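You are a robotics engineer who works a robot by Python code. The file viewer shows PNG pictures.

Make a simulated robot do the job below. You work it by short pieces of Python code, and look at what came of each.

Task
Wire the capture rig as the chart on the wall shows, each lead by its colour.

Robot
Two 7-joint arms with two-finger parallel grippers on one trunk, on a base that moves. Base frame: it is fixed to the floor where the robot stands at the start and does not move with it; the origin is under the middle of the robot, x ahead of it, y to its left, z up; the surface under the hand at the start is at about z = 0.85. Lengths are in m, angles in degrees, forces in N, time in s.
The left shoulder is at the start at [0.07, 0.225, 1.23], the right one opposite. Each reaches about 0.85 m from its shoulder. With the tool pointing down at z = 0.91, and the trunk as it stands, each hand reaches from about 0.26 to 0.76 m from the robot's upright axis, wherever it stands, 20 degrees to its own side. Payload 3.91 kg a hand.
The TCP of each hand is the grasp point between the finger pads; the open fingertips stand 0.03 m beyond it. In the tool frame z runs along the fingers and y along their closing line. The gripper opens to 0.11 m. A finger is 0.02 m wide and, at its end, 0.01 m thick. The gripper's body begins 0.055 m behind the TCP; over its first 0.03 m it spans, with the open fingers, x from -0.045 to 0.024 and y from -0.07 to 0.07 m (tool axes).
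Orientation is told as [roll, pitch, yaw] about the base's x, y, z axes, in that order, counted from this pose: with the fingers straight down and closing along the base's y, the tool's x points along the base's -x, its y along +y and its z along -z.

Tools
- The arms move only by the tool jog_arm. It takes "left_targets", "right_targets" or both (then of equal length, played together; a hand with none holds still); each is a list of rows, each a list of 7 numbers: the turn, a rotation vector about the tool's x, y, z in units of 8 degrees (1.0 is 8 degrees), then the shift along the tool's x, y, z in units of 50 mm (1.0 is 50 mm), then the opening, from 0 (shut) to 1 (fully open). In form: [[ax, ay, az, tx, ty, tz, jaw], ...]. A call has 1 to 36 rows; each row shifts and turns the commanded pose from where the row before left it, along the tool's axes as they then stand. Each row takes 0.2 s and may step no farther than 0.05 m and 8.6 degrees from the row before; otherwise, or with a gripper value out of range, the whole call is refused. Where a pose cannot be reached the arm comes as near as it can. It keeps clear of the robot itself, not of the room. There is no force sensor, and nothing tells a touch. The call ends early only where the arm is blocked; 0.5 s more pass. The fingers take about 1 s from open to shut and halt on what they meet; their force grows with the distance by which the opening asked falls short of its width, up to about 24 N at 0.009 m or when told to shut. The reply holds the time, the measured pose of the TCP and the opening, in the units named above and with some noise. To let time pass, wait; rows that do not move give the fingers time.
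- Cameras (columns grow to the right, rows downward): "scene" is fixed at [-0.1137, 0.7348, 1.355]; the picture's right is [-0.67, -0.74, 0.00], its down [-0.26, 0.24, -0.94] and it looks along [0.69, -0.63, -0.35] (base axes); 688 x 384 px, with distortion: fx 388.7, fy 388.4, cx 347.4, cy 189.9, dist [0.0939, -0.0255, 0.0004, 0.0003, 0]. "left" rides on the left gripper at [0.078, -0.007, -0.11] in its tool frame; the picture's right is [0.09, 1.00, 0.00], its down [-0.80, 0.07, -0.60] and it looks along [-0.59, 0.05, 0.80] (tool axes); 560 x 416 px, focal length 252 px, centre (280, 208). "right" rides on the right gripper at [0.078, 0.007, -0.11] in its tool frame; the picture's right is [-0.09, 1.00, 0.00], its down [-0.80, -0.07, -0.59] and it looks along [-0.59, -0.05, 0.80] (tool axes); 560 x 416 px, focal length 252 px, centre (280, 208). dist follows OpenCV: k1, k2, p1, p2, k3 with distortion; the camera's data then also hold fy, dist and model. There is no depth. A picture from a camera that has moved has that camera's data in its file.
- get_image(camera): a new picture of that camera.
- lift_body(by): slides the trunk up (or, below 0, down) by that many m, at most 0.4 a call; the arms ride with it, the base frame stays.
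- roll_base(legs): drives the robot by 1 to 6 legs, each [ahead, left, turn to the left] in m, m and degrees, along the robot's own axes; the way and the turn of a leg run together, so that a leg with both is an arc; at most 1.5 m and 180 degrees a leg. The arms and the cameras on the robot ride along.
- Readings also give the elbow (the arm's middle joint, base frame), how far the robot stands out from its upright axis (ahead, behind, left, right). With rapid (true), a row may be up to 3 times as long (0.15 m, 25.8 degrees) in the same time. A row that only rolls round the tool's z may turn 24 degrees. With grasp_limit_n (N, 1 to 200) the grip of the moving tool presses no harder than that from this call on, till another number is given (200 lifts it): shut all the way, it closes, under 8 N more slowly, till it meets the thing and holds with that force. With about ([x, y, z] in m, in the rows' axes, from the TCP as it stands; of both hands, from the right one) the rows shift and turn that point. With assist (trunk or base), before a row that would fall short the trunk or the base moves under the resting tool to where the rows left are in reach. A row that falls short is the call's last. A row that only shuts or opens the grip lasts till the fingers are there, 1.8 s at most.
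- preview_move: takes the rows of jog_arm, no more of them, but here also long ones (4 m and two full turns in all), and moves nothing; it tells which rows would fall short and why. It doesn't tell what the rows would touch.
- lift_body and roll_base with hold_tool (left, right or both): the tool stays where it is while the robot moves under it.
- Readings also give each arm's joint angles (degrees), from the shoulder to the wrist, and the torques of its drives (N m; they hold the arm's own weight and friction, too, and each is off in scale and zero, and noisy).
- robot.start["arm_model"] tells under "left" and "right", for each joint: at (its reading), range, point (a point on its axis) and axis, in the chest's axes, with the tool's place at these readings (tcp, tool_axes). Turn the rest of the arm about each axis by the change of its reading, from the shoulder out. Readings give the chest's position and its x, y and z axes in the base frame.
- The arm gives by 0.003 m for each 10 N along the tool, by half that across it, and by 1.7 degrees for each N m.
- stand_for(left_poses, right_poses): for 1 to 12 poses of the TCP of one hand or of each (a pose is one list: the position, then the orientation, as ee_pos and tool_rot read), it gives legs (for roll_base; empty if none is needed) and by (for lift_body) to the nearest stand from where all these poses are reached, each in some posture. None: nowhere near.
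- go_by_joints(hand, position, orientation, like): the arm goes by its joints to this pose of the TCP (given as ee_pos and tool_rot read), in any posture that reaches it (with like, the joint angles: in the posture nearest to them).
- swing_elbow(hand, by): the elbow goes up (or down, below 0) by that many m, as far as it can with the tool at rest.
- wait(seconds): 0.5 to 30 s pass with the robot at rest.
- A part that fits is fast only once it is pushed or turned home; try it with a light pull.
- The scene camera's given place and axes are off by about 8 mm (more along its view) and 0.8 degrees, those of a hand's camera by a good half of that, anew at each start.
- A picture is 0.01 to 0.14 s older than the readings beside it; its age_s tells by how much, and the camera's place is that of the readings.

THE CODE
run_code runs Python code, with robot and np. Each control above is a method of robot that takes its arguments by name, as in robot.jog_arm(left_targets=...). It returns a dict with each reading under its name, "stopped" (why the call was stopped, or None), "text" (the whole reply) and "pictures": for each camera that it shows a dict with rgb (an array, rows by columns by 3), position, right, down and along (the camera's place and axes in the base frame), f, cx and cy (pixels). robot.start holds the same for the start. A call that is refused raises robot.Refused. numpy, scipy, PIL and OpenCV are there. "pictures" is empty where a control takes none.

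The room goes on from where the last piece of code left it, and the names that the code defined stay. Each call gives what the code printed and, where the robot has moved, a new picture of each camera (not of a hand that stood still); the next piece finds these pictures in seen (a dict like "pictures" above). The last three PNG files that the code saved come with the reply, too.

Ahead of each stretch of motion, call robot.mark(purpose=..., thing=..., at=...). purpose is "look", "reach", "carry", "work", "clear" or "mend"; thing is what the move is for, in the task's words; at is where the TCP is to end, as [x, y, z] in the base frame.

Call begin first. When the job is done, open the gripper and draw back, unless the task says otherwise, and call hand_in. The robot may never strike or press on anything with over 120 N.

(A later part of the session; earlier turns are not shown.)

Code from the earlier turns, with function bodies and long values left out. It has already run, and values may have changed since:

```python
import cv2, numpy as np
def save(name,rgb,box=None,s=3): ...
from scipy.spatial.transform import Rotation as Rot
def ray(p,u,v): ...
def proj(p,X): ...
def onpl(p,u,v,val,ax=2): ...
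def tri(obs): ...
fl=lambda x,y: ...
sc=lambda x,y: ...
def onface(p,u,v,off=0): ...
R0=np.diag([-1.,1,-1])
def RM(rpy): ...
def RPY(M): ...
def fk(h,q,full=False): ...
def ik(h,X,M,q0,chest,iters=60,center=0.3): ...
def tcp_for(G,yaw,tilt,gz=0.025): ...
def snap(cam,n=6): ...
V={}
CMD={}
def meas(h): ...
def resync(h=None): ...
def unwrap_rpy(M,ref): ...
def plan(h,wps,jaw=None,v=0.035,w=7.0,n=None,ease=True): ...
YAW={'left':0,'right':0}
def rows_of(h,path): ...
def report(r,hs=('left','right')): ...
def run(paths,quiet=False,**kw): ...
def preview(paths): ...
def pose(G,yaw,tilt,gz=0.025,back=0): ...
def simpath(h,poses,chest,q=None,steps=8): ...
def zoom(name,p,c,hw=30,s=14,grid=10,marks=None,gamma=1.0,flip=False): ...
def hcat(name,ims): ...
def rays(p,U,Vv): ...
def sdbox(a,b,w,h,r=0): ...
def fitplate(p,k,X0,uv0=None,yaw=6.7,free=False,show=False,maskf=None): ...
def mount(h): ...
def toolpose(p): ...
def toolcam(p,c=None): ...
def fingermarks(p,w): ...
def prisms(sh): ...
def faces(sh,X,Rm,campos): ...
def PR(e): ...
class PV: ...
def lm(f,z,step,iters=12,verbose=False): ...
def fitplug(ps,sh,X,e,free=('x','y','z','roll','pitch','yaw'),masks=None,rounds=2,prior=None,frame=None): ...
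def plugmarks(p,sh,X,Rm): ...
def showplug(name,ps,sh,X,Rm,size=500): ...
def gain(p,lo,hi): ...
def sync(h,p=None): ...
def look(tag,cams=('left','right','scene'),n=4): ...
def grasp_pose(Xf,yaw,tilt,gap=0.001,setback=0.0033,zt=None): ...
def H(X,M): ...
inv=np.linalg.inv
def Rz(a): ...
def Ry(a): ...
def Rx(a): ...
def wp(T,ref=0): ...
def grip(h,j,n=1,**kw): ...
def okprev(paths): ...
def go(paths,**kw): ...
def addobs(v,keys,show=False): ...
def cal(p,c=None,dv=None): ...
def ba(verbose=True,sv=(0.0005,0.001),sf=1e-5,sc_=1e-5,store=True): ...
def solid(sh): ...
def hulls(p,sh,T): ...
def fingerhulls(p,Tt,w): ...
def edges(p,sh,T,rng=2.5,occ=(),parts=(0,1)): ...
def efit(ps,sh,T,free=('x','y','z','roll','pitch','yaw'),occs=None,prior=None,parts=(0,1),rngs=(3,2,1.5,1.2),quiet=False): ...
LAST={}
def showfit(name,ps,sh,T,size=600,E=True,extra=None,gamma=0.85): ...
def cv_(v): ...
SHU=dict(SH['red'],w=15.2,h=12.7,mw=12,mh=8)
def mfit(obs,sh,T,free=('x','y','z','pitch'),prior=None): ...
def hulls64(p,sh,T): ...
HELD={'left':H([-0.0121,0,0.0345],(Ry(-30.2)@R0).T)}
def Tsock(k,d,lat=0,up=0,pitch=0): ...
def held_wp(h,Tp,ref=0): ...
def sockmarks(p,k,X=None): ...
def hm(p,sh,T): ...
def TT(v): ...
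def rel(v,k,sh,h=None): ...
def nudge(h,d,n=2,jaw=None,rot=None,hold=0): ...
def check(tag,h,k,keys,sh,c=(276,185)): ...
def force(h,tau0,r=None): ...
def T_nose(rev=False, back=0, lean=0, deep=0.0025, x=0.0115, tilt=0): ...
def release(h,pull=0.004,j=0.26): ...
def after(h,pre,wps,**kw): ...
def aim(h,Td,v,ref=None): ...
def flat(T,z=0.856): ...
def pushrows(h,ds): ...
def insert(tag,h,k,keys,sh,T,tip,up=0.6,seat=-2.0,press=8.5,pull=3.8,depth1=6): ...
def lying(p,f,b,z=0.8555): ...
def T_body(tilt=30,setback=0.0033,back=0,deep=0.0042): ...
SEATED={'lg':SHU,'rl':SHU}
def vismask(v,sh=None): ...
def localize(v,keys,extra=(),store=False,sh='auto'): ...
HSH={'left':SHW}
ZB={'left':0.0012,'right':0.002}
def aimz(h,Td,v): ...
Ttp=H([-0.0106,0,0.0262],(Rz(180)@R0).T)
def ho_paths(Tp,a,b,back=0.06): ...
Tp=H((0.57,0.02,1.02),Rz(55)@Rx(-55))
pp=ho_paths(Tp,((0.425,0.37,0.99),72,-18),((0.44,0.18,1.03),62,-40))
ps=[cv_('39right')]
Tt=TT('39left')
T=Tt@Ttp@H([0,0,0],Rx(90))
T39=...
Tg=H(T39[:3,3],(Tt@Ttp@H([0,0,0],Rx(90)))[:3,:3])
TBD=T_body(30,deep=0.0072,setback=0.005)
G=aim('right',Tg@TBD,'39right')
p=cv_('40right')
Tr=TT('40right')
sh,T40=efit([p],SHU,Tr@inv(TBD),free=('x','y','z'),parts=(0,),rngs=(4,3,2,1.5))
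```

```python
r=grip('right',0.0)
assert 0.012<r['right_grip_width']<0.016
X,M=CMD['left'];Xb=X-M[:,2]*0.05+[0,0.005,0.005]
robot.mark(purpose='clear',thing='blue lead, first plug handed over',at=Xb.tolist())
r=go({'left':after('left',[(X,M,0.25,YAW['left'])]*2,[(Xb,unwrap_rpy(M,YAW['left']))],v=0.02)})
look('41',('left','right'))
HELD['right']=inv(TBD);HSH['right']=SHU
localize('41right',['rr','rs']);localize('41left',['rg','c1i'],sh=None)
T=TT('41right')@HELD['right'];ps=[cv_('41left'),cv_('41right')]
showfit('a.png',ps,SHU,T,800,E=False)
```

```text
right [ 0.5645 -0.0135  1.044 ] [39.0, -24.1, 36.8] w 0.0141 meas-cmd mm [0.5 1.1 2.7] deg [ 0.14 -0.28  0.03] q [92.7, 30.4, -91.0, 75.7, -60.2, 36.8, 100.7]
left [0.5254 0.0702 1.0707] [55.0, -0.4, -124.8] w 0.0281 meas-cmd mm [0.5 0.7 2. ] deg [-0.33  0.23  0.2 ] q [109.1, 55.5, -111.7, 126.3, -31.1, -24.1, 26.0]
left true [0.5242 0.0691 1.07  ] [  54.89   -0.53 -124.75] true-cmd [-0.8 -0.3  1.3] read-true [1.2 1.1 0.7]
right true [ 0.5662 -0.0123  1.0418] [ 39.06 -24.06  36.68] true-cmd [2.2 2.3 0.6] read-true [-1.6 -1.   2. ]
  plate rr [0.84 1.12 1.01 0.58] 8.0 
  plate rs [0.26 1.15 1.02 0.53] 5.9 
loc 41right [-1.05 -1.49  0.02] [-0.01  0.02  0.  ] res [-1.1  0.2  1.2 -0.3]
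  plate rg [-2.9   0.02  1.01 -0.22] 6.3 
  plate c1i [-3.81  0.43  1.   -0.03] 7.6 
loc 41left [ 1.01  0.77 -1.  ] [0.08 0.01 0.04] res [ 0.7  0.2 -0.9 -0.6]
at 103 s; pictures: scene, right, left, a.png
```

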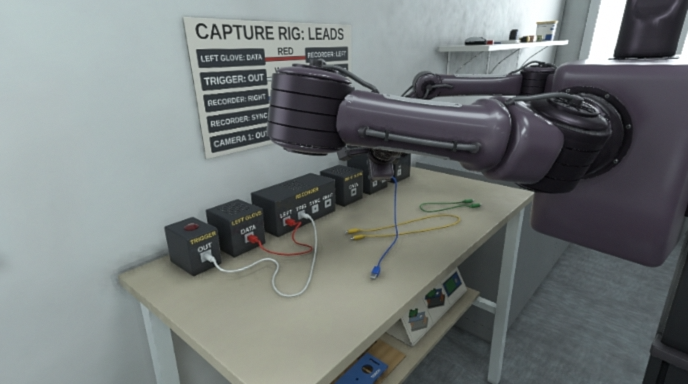

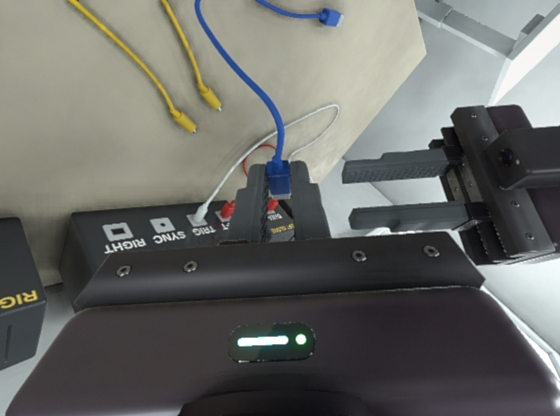

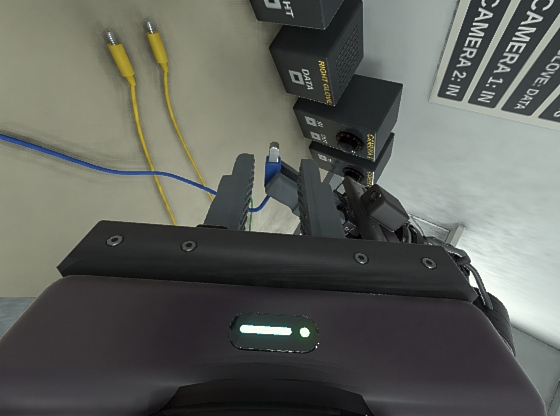

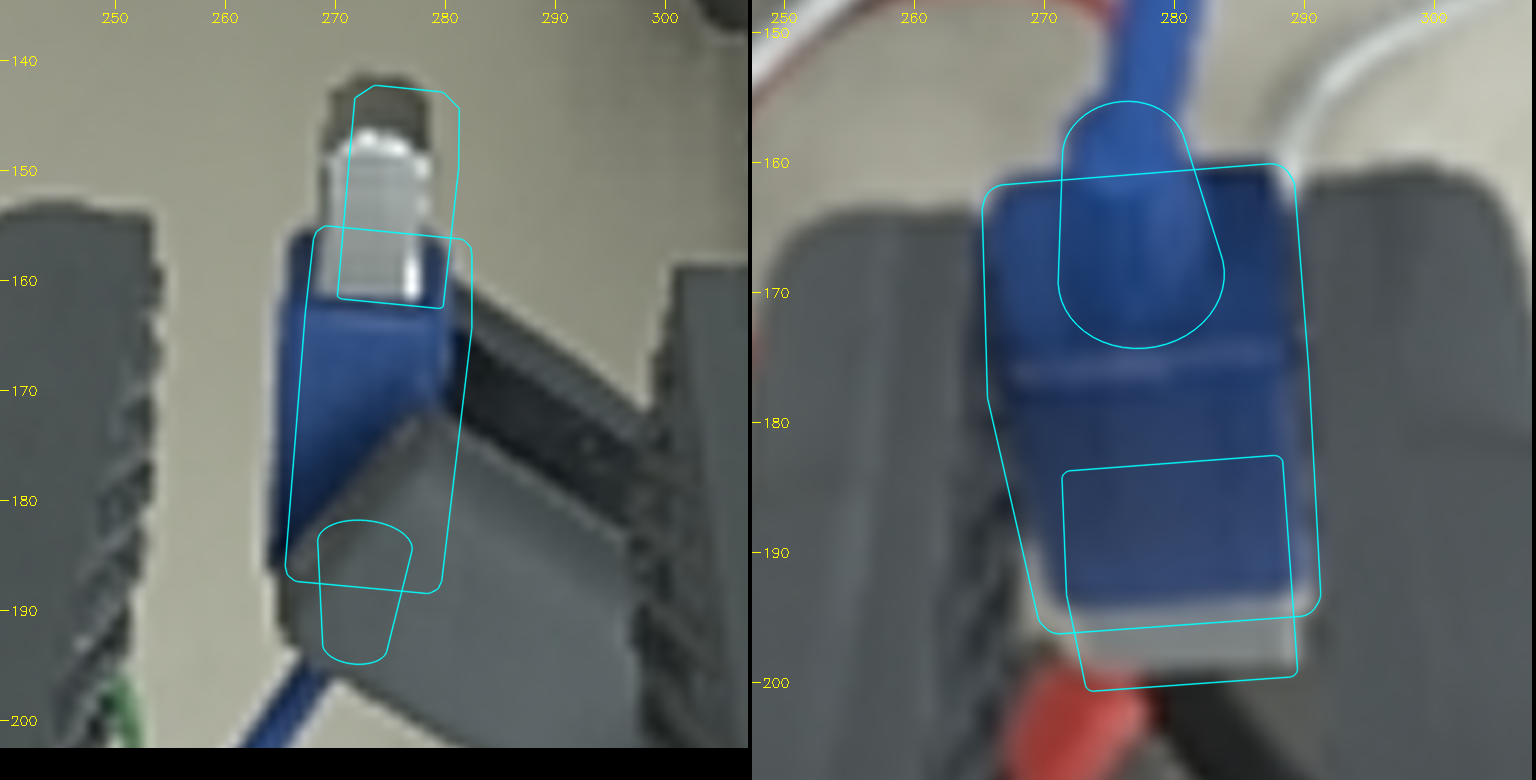

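```python
a,b=ps
SHB=dict(SHU,w=14.4,h=12.2)
sh,T=mfit([(a,1,(269,153),(-1,0)),(a,1,(278.5,153),(1,0)),(a,0,(265,170),(-1,0)),(a,1,(274,141.5),(0,-1)),(a,0,(267,155.5),(0,-1)),
(b,0,(280,193.9),(0,1)),(b,1,(282,199),(0,1)),(b,0,(285,160.3),(0,-1)),(b,0,(268,161.3),(0,-1)),(b,1,(289.3,196),(1,0)),(b,0,(270.3,190),(-1,0))],SHB,T,free=('x','y','z'))
HELD['right']=inv(TT('41right'))@T;print(HELD['right'][:3,3]);HSH['right']=SHB
G=held_wp('right',Tsock('rg',-0.022,0,-0.001))
pr=plan('right',[held_wp('right',H((0.66,-0.06,0.985),Rz(25)@Rx(12))),held_wp('right',Tsock('rg',-0.04,0,0.015)),G],v=0.025,w=6)
pl=plan('left',[((0.53,0.26,1.09),[15,-15,-105])],n=len(pr))
robot.mark(purpose='carry',thing='blue lead, first plug, to RIGHT GLOVE: DATA',at=G[0].tolist())
r=go({'right':pr,'left':pl})
T,tip=check('42','right','rg',['rg','rr','c1i','rs'],SHB,c=(280,187))
look('42',('left','scene'))
```

```text
mfit x=1.05 y=0.50 z=-1.40 res [ 0.2 -0.6  0.3 -0.2 -0.6 -0.3  0.  -0.7 -0.3 -0.6 -0.3]
[-0.0131  0.0005  0.0377]
right [ 0.7239 -0.1007  0.9143] [-0.1, -29.9, 7.0] w 0.0141 meas-cmd mm [0.4 3.9 0.6] deg [-0.1   0.09  0.25] q [86.2, 15.6, -101.0, 53.8, -52.3, -11.8, 120.2]
left [0.5308 0.2612 1.0903] [14.9, -15.3, -104.9] w 0.0281 meas-cmd mm [0.8 1.2 0.3] deg [-0.26  0.17  0.07] q [121.7, 59.3, -111.2, 98.4, -73.0, 23.7, 30.0]
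right true [ 0.7246 -0.1019  0.913 ] [ -0.1  -30.04   6.91] true-cmd [ 1.1  2.6 -0.7] read-true [-0.7  1.2  1.3]
  plate rg [-0.66  0.49  1.02  0.82] 8.3 
  plate rr [-2.6   0.73  0.99  0.65] 7.0 
  plate c1i [0.36 0.81 1.   0.53] 6.1 
  plate rs [-3.26  0.72  1.    0.52] 5.6 
loc 42right [-2.15  0.26  0.34] [0.05 0.02 0.11] res [-1.9  2.4  1.8 -0.7  0.8 -1.4 -0.6 -0.4]
front [-22.65   3.4   -1.35] tip [-10.05   3.46  -1.34] rpy [-0.03 -0.03  0.27]
left true [0.5305 0.2605 1.0919] [  14.89  -15.3  -104.86] true-cmd [0.5 0.5 1.9] read-true [ 0.3  0.7 -1.6]
at 107 s; pictures: scene, right, left, a.png
```

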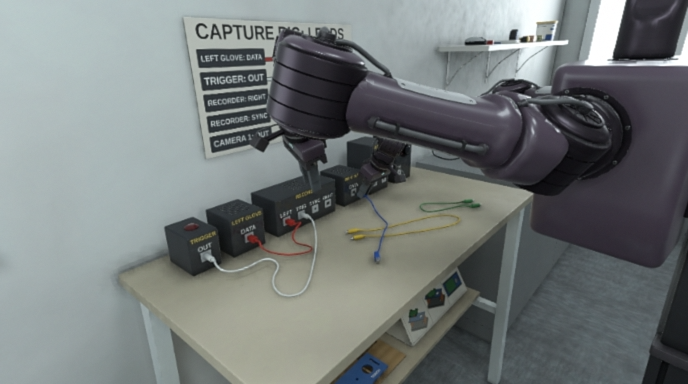

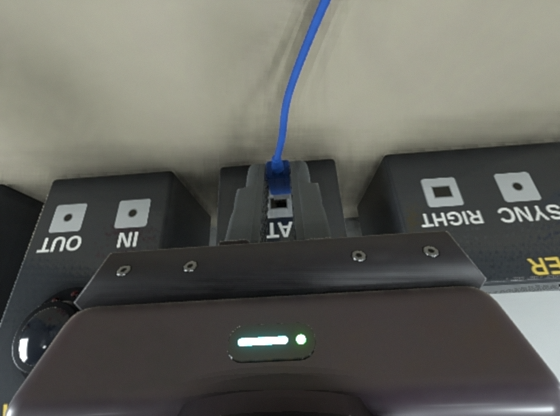

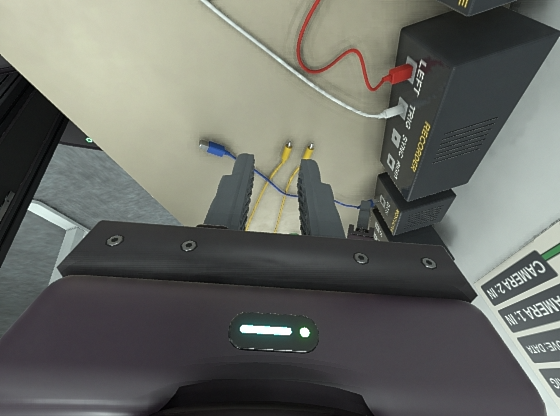

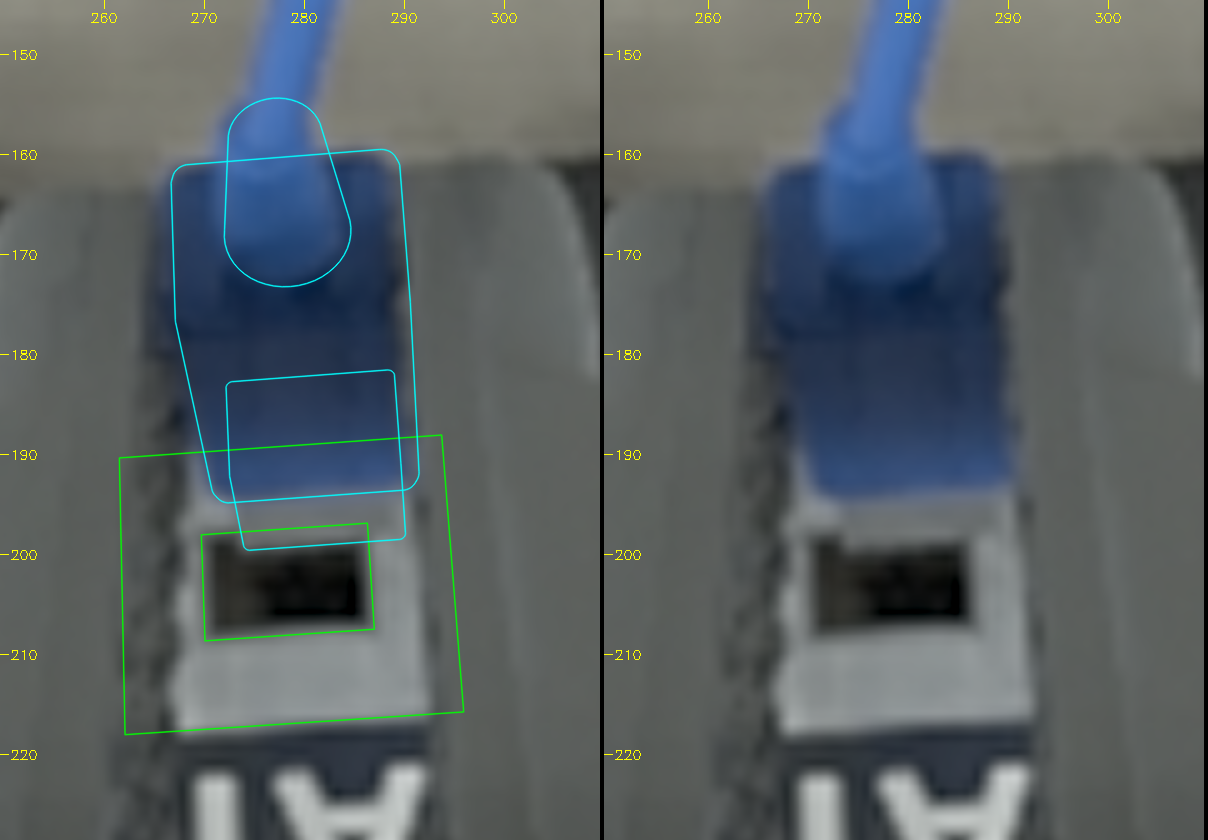

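```python
HELD['right']=HELD['right']@H([0,-0.00045,0],np.eye(3))
T,tip=rel('42right','rg',SHB)
robot.mark(purpose='work',thing='blue plug into RIGHT GLOVE: DATA',at=held_wp('right',Tsock('rg',0))[0].tolist())
pushrows('right',[[2.5,-tip[1]*500,0.5],[5,-tip[1]*1000,1.0]])
T,tip=check('43','right','rg',['rg','rr','c1i','rs'],SHB,c=(280,187))
if abs(tip[1])<0.0012 and abs(tip[2])<0.0013:
    ok,q0=insert('44','right','rg',['rr','c1i','rs','c1o'],SHB,T,tip,up=0.0,seat=-0.7,press=7.5,pull=3.2)
```

```text
front [-22.65   2.95  -1.35] tip [-10.05   3.01  -1.34] rpy [-0.03 -0.03  0.27]
right true [ 0.7302 -0.1052  0.9147] [ -0.07 -29.91   6.99] true-cmd [1.4 1.8 0. ] read-true [-0.3 -0.1  0.7]
  plate rg [ 3.25 -2.9   1.64  1.54] 3.9 REJECT
  plate rr [-2.41  0.57  1.    0.66] 6.8 
  plate c1i [0.23 0.68 1.   0.54] 6.1 
  plate rs [-2.87  0.55  1.    0.52] 5.6 
loc 43right [-1.94  0.96  0.31] [ 0.01  0.01 -0.03] res [ 0.7 -0.  -0.2 -0.1 -0.4  0.1]
front [-17.3   -0.63   0.28] tip [-4.7  -0.58  0.26] rpy [-0.05  0.1   0.24]
half-way force [ 5.1 -0.8 -2. ]
right true [ 0.7395 -0.1028  0.9149] [  0.08 -29.65   7.01] true-cmd [0.1 2.3 0.4] read-true [-0.4  0.   2. ]
  plate rr [-1.59  0.34  1.    0.66] 6.2 
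  plate c1i [1.2  0.15 1.   0.54] 6.0 
  plate rs [-2.1   0.42  1.    0.52] 5.5 
  plate c1o [2.16 0.01 1.   0.5 ] 5.4 
loc 44aright [-2.    0.46  0.81] [-0.1  -0.01 -0.09] res [ 0.1  0.2  1.4 -0.5 -0.2 -0.2 -1.3  0.6]
front [-8.01 -0.08  0.79] tip [ 4.59 -0.02  0.71] rpy [-0.04  0.35  0.26]
press force [27.9  1.1 -9.1]
right true [ 0.7466 -0.1021  0.9159] [ -0.18 -29.     7.02] true-cmd [-6.8  1.4  1.5] read-true [1.4 0.8 0.8]
  plate rr [-1.83  0.81  1.    0.68] 6.7 
  plate c1i [0.47 0.81 1.   0.55] 6.0 
  plate rs [-2.28  0.82  1.   -0.55] 6.3 
  plate c1o [1.19 0.72 1.   0.51] 5.6 
loc 44bright [-1.59  0.78  0.1 ] [-0.04  0.   -0.05] res [-0.   0.1  0.9 -0.6 -0.  -0.  -0.8  0.5]
front [-0.74  0.15  0.76] tip [11.86  0.19  0.53] rpy [-0.19  1.01  0.18]
overshoot 8.243092880808918
pull force [-8.1 -0.5  2.2]
right true [ 0.746  -0.1027  0.9146] [ -0.15 -30.27   6.88] true-cmd [3.9 2.2 0.2] read-true [-1.2 -0.  -0.1]
  plate rr [-2.37  0.2   1.    0.68] 6.7 
  plate c1i [-0.19  0.37  1.    0.54] 6.5 
  plate rs [-2.79  0.19  1.   -0.55] 6.4 
  plate c1o [0.51 0.32 1.   0.51] 5.7 
loc 44cright [-1.61  1.34  0.53] [-0.    0.   -0.06] res [-0.   0.2  0.9 -0.6 -0.  -0.  -0.8  0.5]
front [-0.8   0.17  0.57] tip [11.8   0.18  0.63] rpy [-0.14 -0.27  0.05]
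HOLDS
at 111 s; pictures: scene, right, a.png
```

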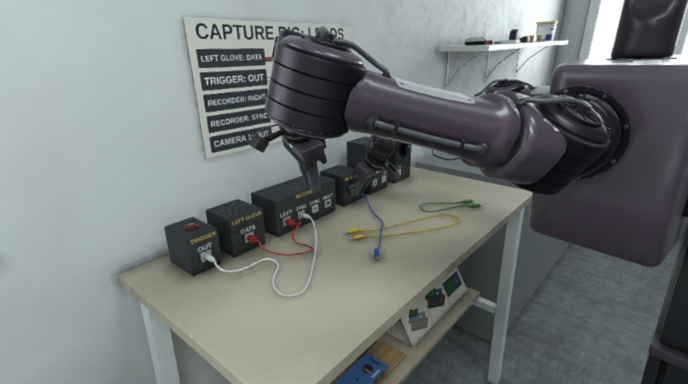

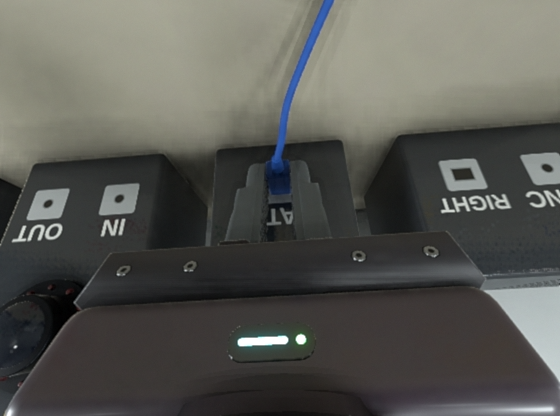

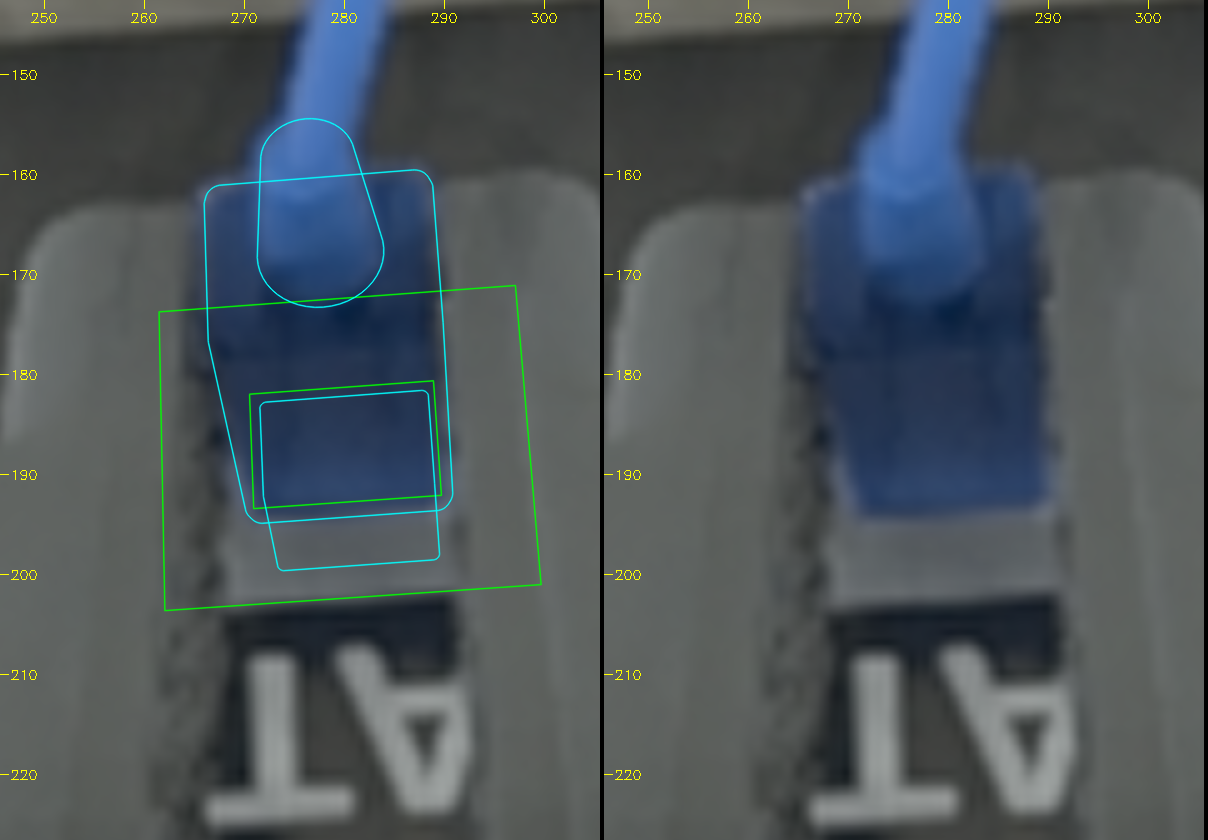

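```python
SEATED['rg']=SHB;HSH['right']=None
CMD['right']=(CMD['right'][0]+[0,0.0025,0.0005],CMD['right'][1]);ZB['right']=0.001
look('45',('left','scene'))
localize('45left',['rs','rr'],sh=None)
ps=[cv_('45left'),cv_('45scene')]
hcat('a.png',[zoom(None,ps[0],(222,152),26,15),zoom(None,ps[1],(377,255),14,26)])
save('b.png',V['45left']['rgb'],(150,60,420,250),5)
```

```text
left true [0.5314 0.2613 1.0908] [  14.82  -15.37 -104.85] true-cmd [1.4 1.3 0.8] read-true [ 0.9 -1.7 -0.7]
  plate rs [-0.31 -0.79  1.02 -0.02] 8.0 
  plate rr [-0.34 -0.57  1.01 -0.02] 9.3 
loc 45left [ 0.28 -0.16  0.2 ] [ 0.   -0.01 -0.  ] res [ 0.3  0.3 -0.3 -0.3]
at 111 s; pictures: a.png, b.png
```

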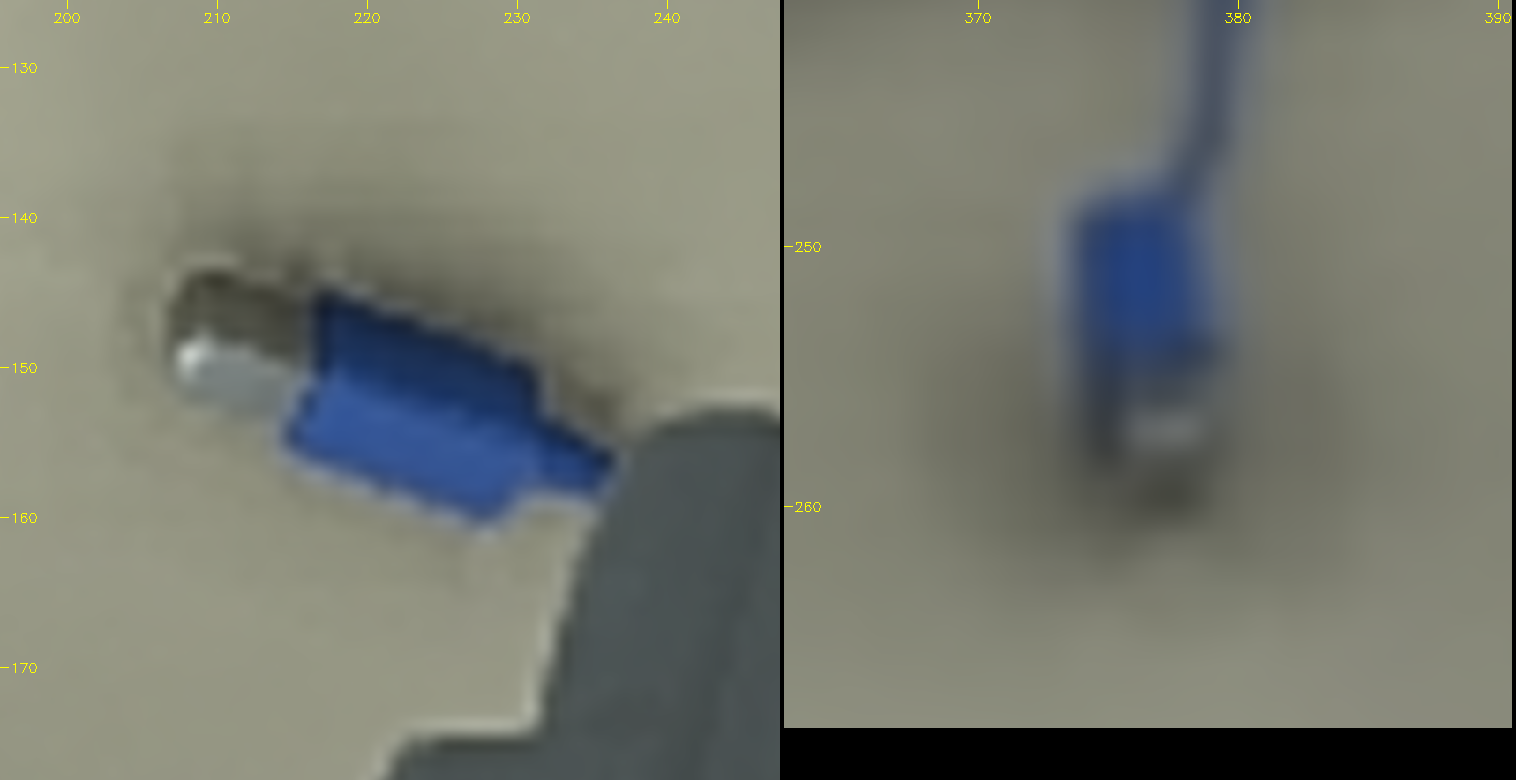

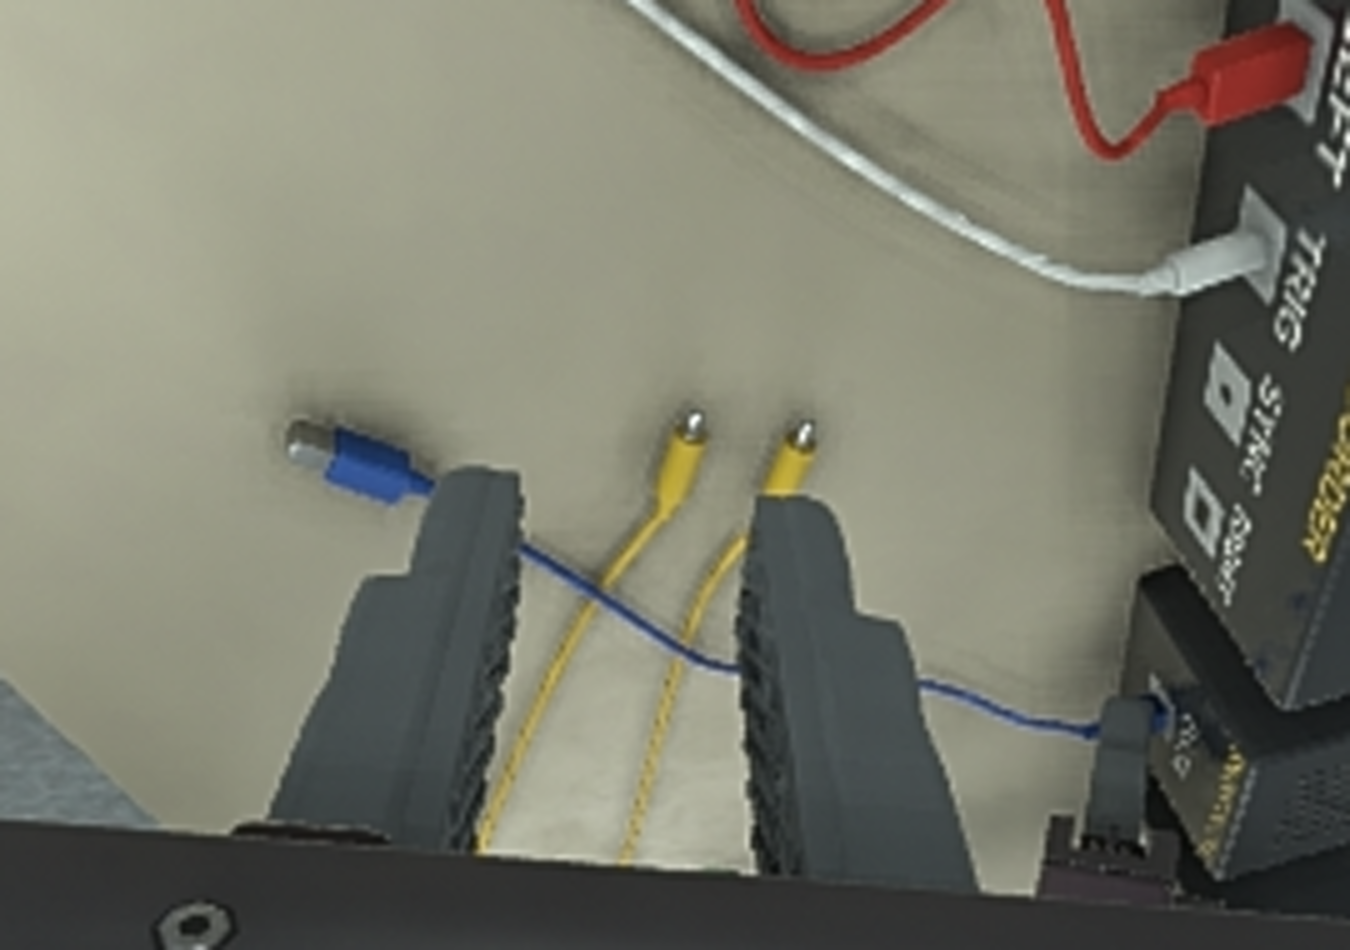

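```python
T0=lying(ps[0],(216,150),(230.5,155.5),0.856)
ims=[]
for roll in (0,90):
    sh,T=efit(ps[:1],SHB,T0@H([0,0,0],Rx(roll)),free=('x','y','z','roll','yaw','pitch'),parts=(0,),prior=lambda s,T:[(T[2,3]-0.856)/0.0007,T[2,0]/0.03],rngs=(2,1.5,1.2))
    print(roll,T[:3,3],Rot.from_matrix(T[:3,:3]).as_euler('xyz',degrees=True));LAST[roll]=T
    ims.append(zoom(None,ps[0],(221,152),(20,14),20,marks=plugmarks(ps[0],SHB,T[:3,3],T[:3,:3])))
hcat('a.png',ims)
```

```text
[0.4685 0.1114 0.856 ] yaw 137.5 len 0.0252
efit x=0.43(0.61) y=0.30(0.60) z=-0.02(0.42) roll=0.70(8.71) yaw=-0.28(1.41) pitch=-0.34(1.20) n [49] med 0.08
0 [0.468  0.1114 0.856 ] [  0.7033  -0.3377 137.2644]
efit x=0.33(0.58) y=-0.01(0.42) z=-0.30(0.51) roll=-1.86(8.25) yaw=-0.01(0.99) pitch=0.26(2.05) n [49] med 0.08
90 [0.4681 0.1114 0.856 ] [ 88.1391   0.009  137.8004]
at 111 s; pictures: a.png
```

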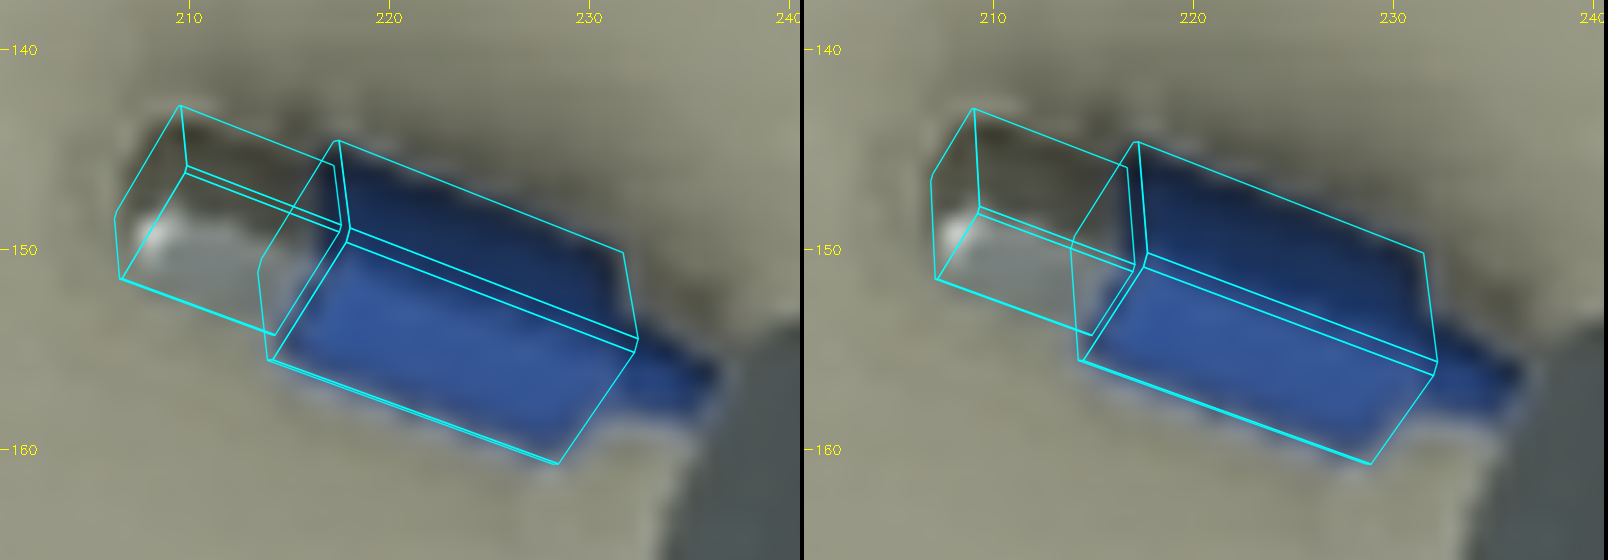

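```python
B2=flat(LAST[90])
Tp=H((0.585,0.02,1.0),Rz(55)@Rx(-55))
X,M=CMD['right']
pr=after('right',release('right',0.003,0.26),[(X-M[:,2]*0.05,RPY(M)),wp(Tp@H([0,0,0],Rx(90))@T_body(30,back=0.07,deep=0.0075),50)],v=0.03)
G=wp(B2@T_nose(True,0.045),-45)
pl=plan('left',[(*G,0.18)],v=0.03,w=7)
print(len(pl),len(pr))
robot.mark(purpose='reach',thing='blue lead, nose of the second plug',at=G[0].tolist())
r=go({'left':pl,'right':pr})
look('46')
p=cv_('46left')
sh,T=efit([p],SHB,B2@H([0,0,0],Rx(90)),free=('x','z','pitch'),parts=(0,),occs=[fingerhulls(p,TT('46left'),0.02)]);print(T[:3,3],Rot.from_matrix(T[:3,:3]).as_euler('xyz',degrees=True))
showfit('a.png',[p],SHB,T,700)
```

```text
11 15
left [0.4583 0.1174 0.9288] [-0.1, 0.1, -42.1] w 0.0202 meas-cmd mm [-1.3 -1.7 -0.3] deg [-0.01  0.14  0.1 ] q [103.2, 31.0, -112.8, 104.2, -71.8, 7.0, 120.0]
right [ 0.5903 -0.059   1.0702] [39.3, -24.1, 36.6] w 0.0291 meas-cmd mm [1.2 0.1 0.6] deg [0.2  0.25 0.06] q [96.6, 30.5, -92.4, 67.2, -67.1, 43.6, 92.5]
left true [0.4567 0.1185 0.9296] [ -0.14  -0.01 -42.05] true-cmd [-2.8 -0.6  0.5] read-true [ 1.6 -1.1 -0.8]
right true [ 0.5888 -0.0575  1.0706] [ 39.33 -24.07  36.45] true-cmd [-0.3  1.6  1. ] read-true [ 1.5 -1.5 -0.4]
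efit x=1.23(0.21) z=0.99(0.08) pitch=0.06(0.30) n [103] med 0.12
[0.4678 0.1129 0.856 ] [ 90.       0.     137.8591]
at 115 s; pictures: scene, right, left, a.png
```

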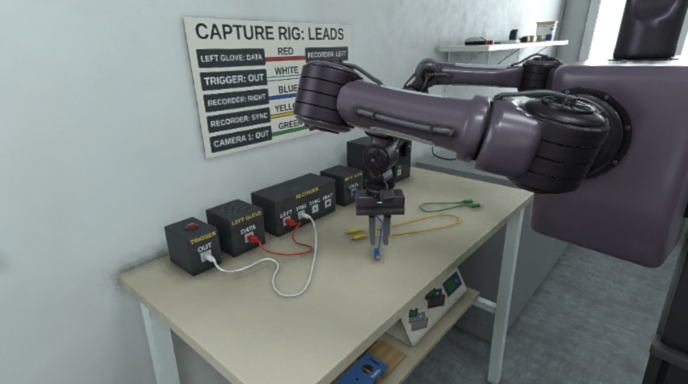

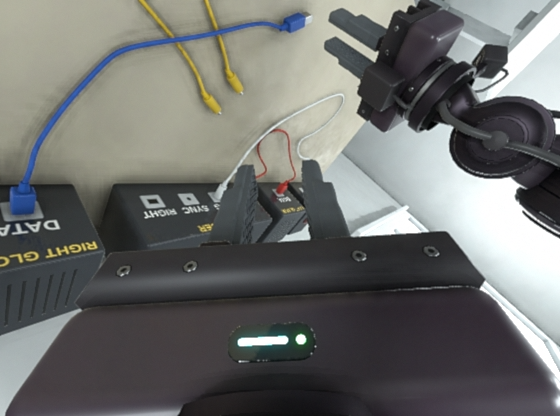

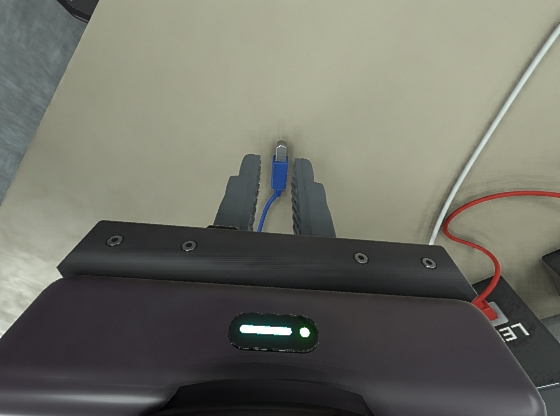

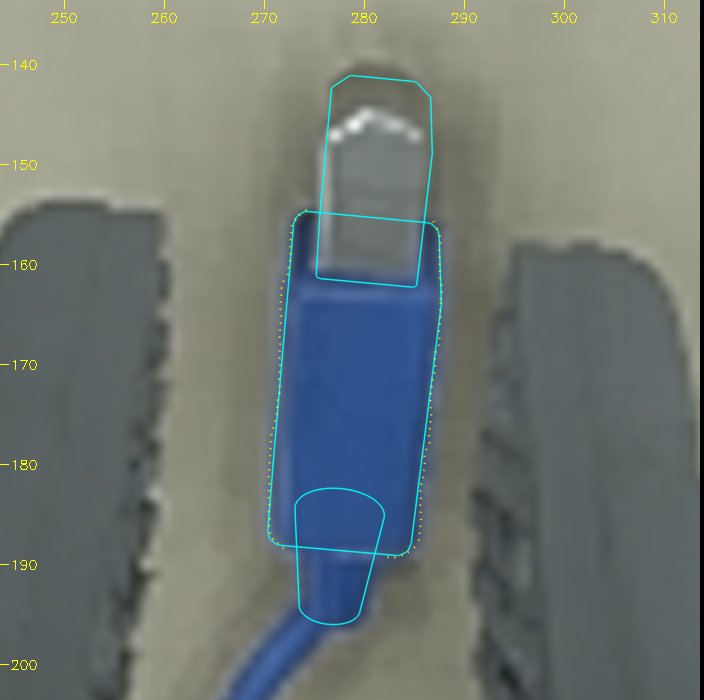

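```python
ZB['left']=0.0006
B2=flat(T);Td=B2@T_nose(True,0,deep=0.0035,x=0.0128)
G=aimz('left',Td,'46left')
robot.mark(purpose='reach',thing='blue lead, nose of the second plug',at=G[0].tolist())
r=go({'left':plan('left',[G],v=0.016)})
look('47',('left',),n=2)
p=cv_('47left')
sh,T=efit([p],SHB,B2@H([0,0,0],Rx(90)),free=('x','z'),parts=(0,),occs=[fingerhulls(p,TT('47left'),0.02)]);pt=(inv(TT('47left'))@T)[:3,3];print(pt)
showfit('a.png',[p],SHB,T,600)
if -0.0155<pt[0]<-0.0103 and abs(pt[1])<0.003:
    r=grip('left',0.0)
```

```text
left [0.4611 0.1207 0.8823] [-0.1, 0.1, -42.1] w 0.0202 meas-cmd mm [-0.1 -1.4 -0.2] deg [-0.11  0.23  0.19] q [98.1, 29.8, -116.1, 100.6, -67.0, 2.8, 117.7]
left true [0.4615 0.123  0.8824] [ -0.07  -0.03 -42.01] true-cmd [ 0.3  0.9 -0.1] read-true [-0.4 -2.3 -0.1]
efit x=-1.21(0.20) z=1.78(0.06) n [122] med 0.28
[-0.0127 -0.0014  0.0264]
left [0.4609 0.1205 0.8826] [-0.2, 0.1, -42.1] w 0.0069 meas-cmd mm [-0.3 -1.6  0.1] deg [-0.19  0.3   0.19] q [98.1, 29.8, -116.1, 100.7, -67.1, 2.9, 117.8]
at 118 s; pictures: scene, left, a.png
```

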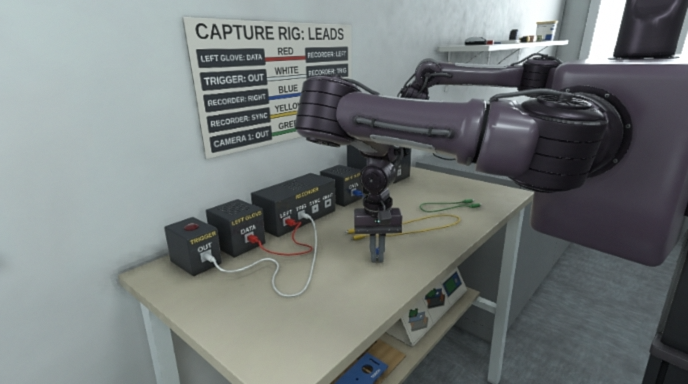

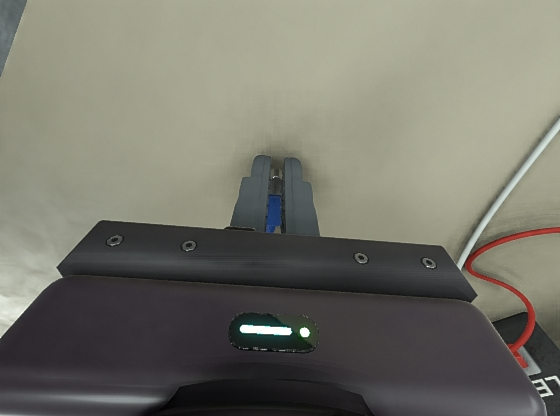

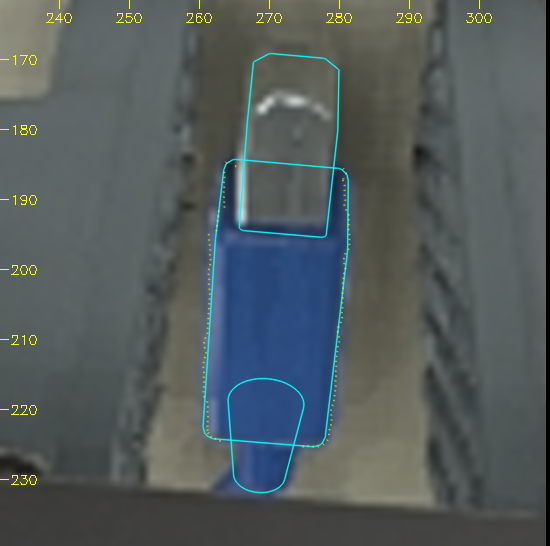

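```python
Ttp=H([-0.0122,0,0.026],(Rz(180)@R0).T)
pl=plan('left',[wp(H((0.475,0.107,0.895),Rz(133)@Rx(-4))@inv(Ttp),-45),wp(H((0.53,0.065,0.97),Rz(92)@Rx(-32))@inv(Ttp),-90),wp(Tp@inv(Ttp),-120)],v=0.03,w=7)
robot.mark(purpose='carry',thing='blue lead, second plug, to the right hand for a quarter roll',at=pl[-1][0].tolist())
r=go({'left':pl})
look('48')
ps=[cv_('48right')];Tt=TT('48left')
T=Tt@Ttp@H([0,0,0],Rx(90))
sh,T48=efit(ps,SHB,T,free=('x','y','yaw'),parts=(0,),occs=[fingerhulls(ps[0],Tt,0.008)+fingerhulls(ps[0],TT('48right'),0.029)],rngs=(4,3,2,1.5))
print(inv(Tt)@T48);print(inv(TT('48right'))@T48)
showfit('a.png',ps,SHB,T48,700)
```

```text
left [0.5752 0.0439 1.0161] [55.0, -0.2, -125.0] w 0.0069 meas-cmd mm [0.6 1.7 1.2] deg [-0.16  0.11 -0.  ] q [109.6, 41.7, -125.2, 113.5, -15.9, -23.7, 24.9]
left true [0.5744 0.044  1.0157] [  55.13   -0.33 -125.02] true-cmd [-0.1  1.8  0.8] read-true [ 0.8 -0.1  0.4]
right true [ 0.5884 -0.0574  1.0704] [ 39.33 -24.06  36.42] true-cmd [-0.7  1.8  0.8] read-true [ 1.6 -1.4 -0.4]
efit x=1.20(0.28) y=1.21(0.14) yaw=0.78(0.43) n [63] med 0.12
[[ 0.9999 -0.0137  0.     -0.011 ]
 [-0.     -0.      1.      0.    ]
 [-0.0137 -0.9999 -0.      0.0248]
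 [ 0.      0.      0.      1.    ]]
[[-0.8631  0.0143 -0.5048 -0.0129]
 [ 0.0116  0.9999  0.0084  0.0005]
 [ 0.5049  0.0014 -0.8632  0.1053]
 [ 0.      0.      0.      1.    ]]
at 121 s; pictures: scene, left, a.png
```

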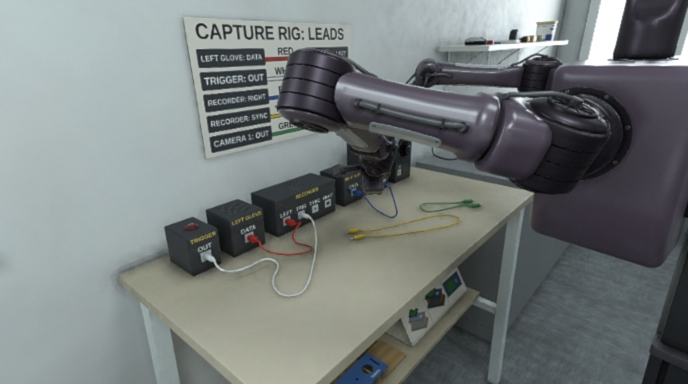

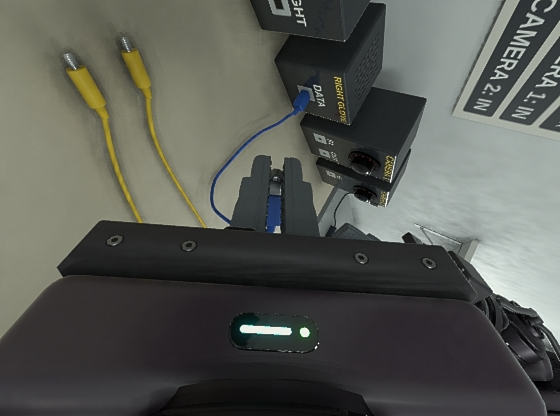

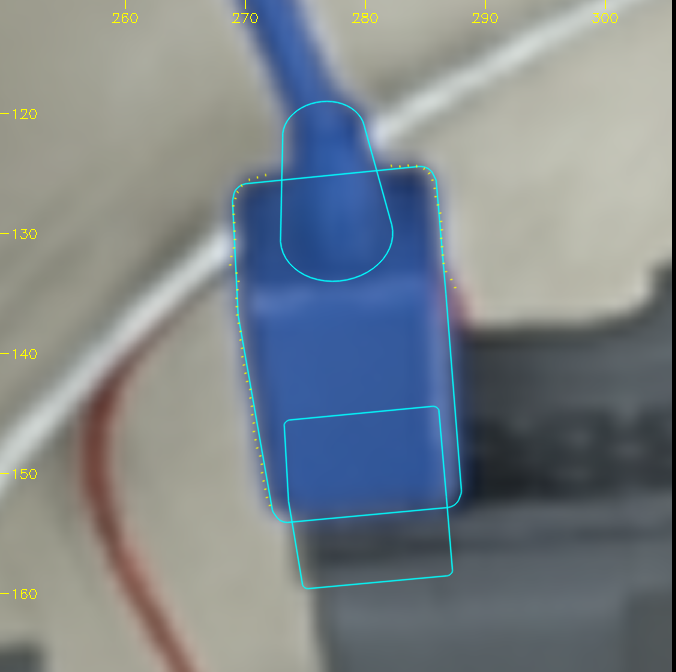

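```python
Tg=H(T48[:3,3],(Tt@Ttp@H([0,0,0],Rx(90)))[:3,:3])
TBD=T_body(30,deep=0.008,setback=0.0045)
G=aim('right',Tg@TBD,'48right')
robot.mark(purpose='reach',thing='blue lead, body of the second plug',at=G[0].tolist())
r=go({'right':plan('right',[G],v=0.02)})
look('49',('right',))
p=cv_('49right');Tr=TT('49right')
sh,T49=efit([p],SHB,Tr@inv(TBD),free=('x','y','z'),parts=(0,),rngs=(4,3,2,1.5))
pt=(inv(Tr)@T49)[:3,3];print(pt,inv(TBD)[:3,3])
showfit('b.png',[p],SHB,T49,500)
assert abs(pt[1])<0.002
r=grip('right',0.0)
assert 0.012<r['right_grip_width']<0.016
X,M=CMD['left'];Xb=X-M[:,2]*0.05+[0,0.005,0.005]
robot.mark(purpose='clear',thing='blue lead, second plug handed over',at=Xb.tolist())
r=go({'left':after('left',[(X,M,0.25,YAW['left'])]*2,[(Xb,unwrap_rpy(M,YAW['left']))],v=0.02)})
look('50',('left','right'))
HELD['right']=inv(TBD);HSH['right']=SHB
localize('50right',['rr','rs']);localize('50left',['c1o','c1i'],sh=None)
T=TT('50right')@HELD['right'];ps=[cv_('50left'),cv_('50right')]
showfit('a.png',ps,SHB,T,800,E=False)
```

```text
right [ 0.5806 -0.0109  1.0242] [38.3, -24.1, 37.0] w 0.0291 meas-cmd mm [ 0.4 -1.2  3.7] deg [ 0.02 -0.09 -0.04] q [90.2, 26.8, -90.4, 69.3, -61.7, 36.0, 96.2]
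right true [ 0.5805 -0.0106  1.0225] [ 38.34 -24.01  36.94] true-cmd [ 0.3 -0.9  2. ] read-true [ 0.1 -0.3  1.7]
efit x=-0.29(0.61) y=-0.48(0.05) z=-2.07(0.37) n [140] med 0.12
[-0.0116 -0.0005  0.0366] [-0.0129  0.      0.035 ]
right [ 0.581  -0.0109  1.0244] [38.3, -24.0, 37.1] w 0.014 meas-cmd mm [ 0.8 -1.2  3.9] deg [-0.04 -0.01  0.06] q [90.3, 26.7, -90.5, 69.1, -61.8, 36.0, 96.2]
left [0.5411 0.0719 1.0491] [55.0, -0.3, -124.8] w 0.0281 meas-cmd mm [0.1 1.2 0.5] deg [-0.25  0.17  0.2 ] q [115.9, 51.2, -124.5, 123.1, -21.6, -22.7, 25.5]
left true [0.5403 0.0718 1.051 ] [  55.09   -0.32 -124.94] true-cmd [-0.7  1.1  2.4] read-true [ 0.8  0.1 -1.9]
right true [ 0.5803 -0.0104  1.0222] [ 38.36 -23.95  36.94] true-cmd [ 0.1 -0.8  1.7] read-true [ 0.1 -0.3  1.8]
  plate rr [ 0.79 -0.08  1.01  0.59] 8.1 
  plate rs [ 0.64 -0.08  1.03  0.5 ] 7.6 
loc 50right [-0.09 -0.8   0.21] [-0.   -0.   -0.01] res [-0.4  0.1  0.5 -0.1]
  plate c1o [-1.84  1.66  0.99 -0.12] 8.2 
  plate c1i [-1.96  1.54  1.    0.15] 7.9 
loc 50left [ 0.16  0.87 -1.31] [0.06 0.03 0.02] res [-0.2  0.2 -0.1 -0.4]
at 126 s; pictures: scene, right, left, b.png, a.png
```

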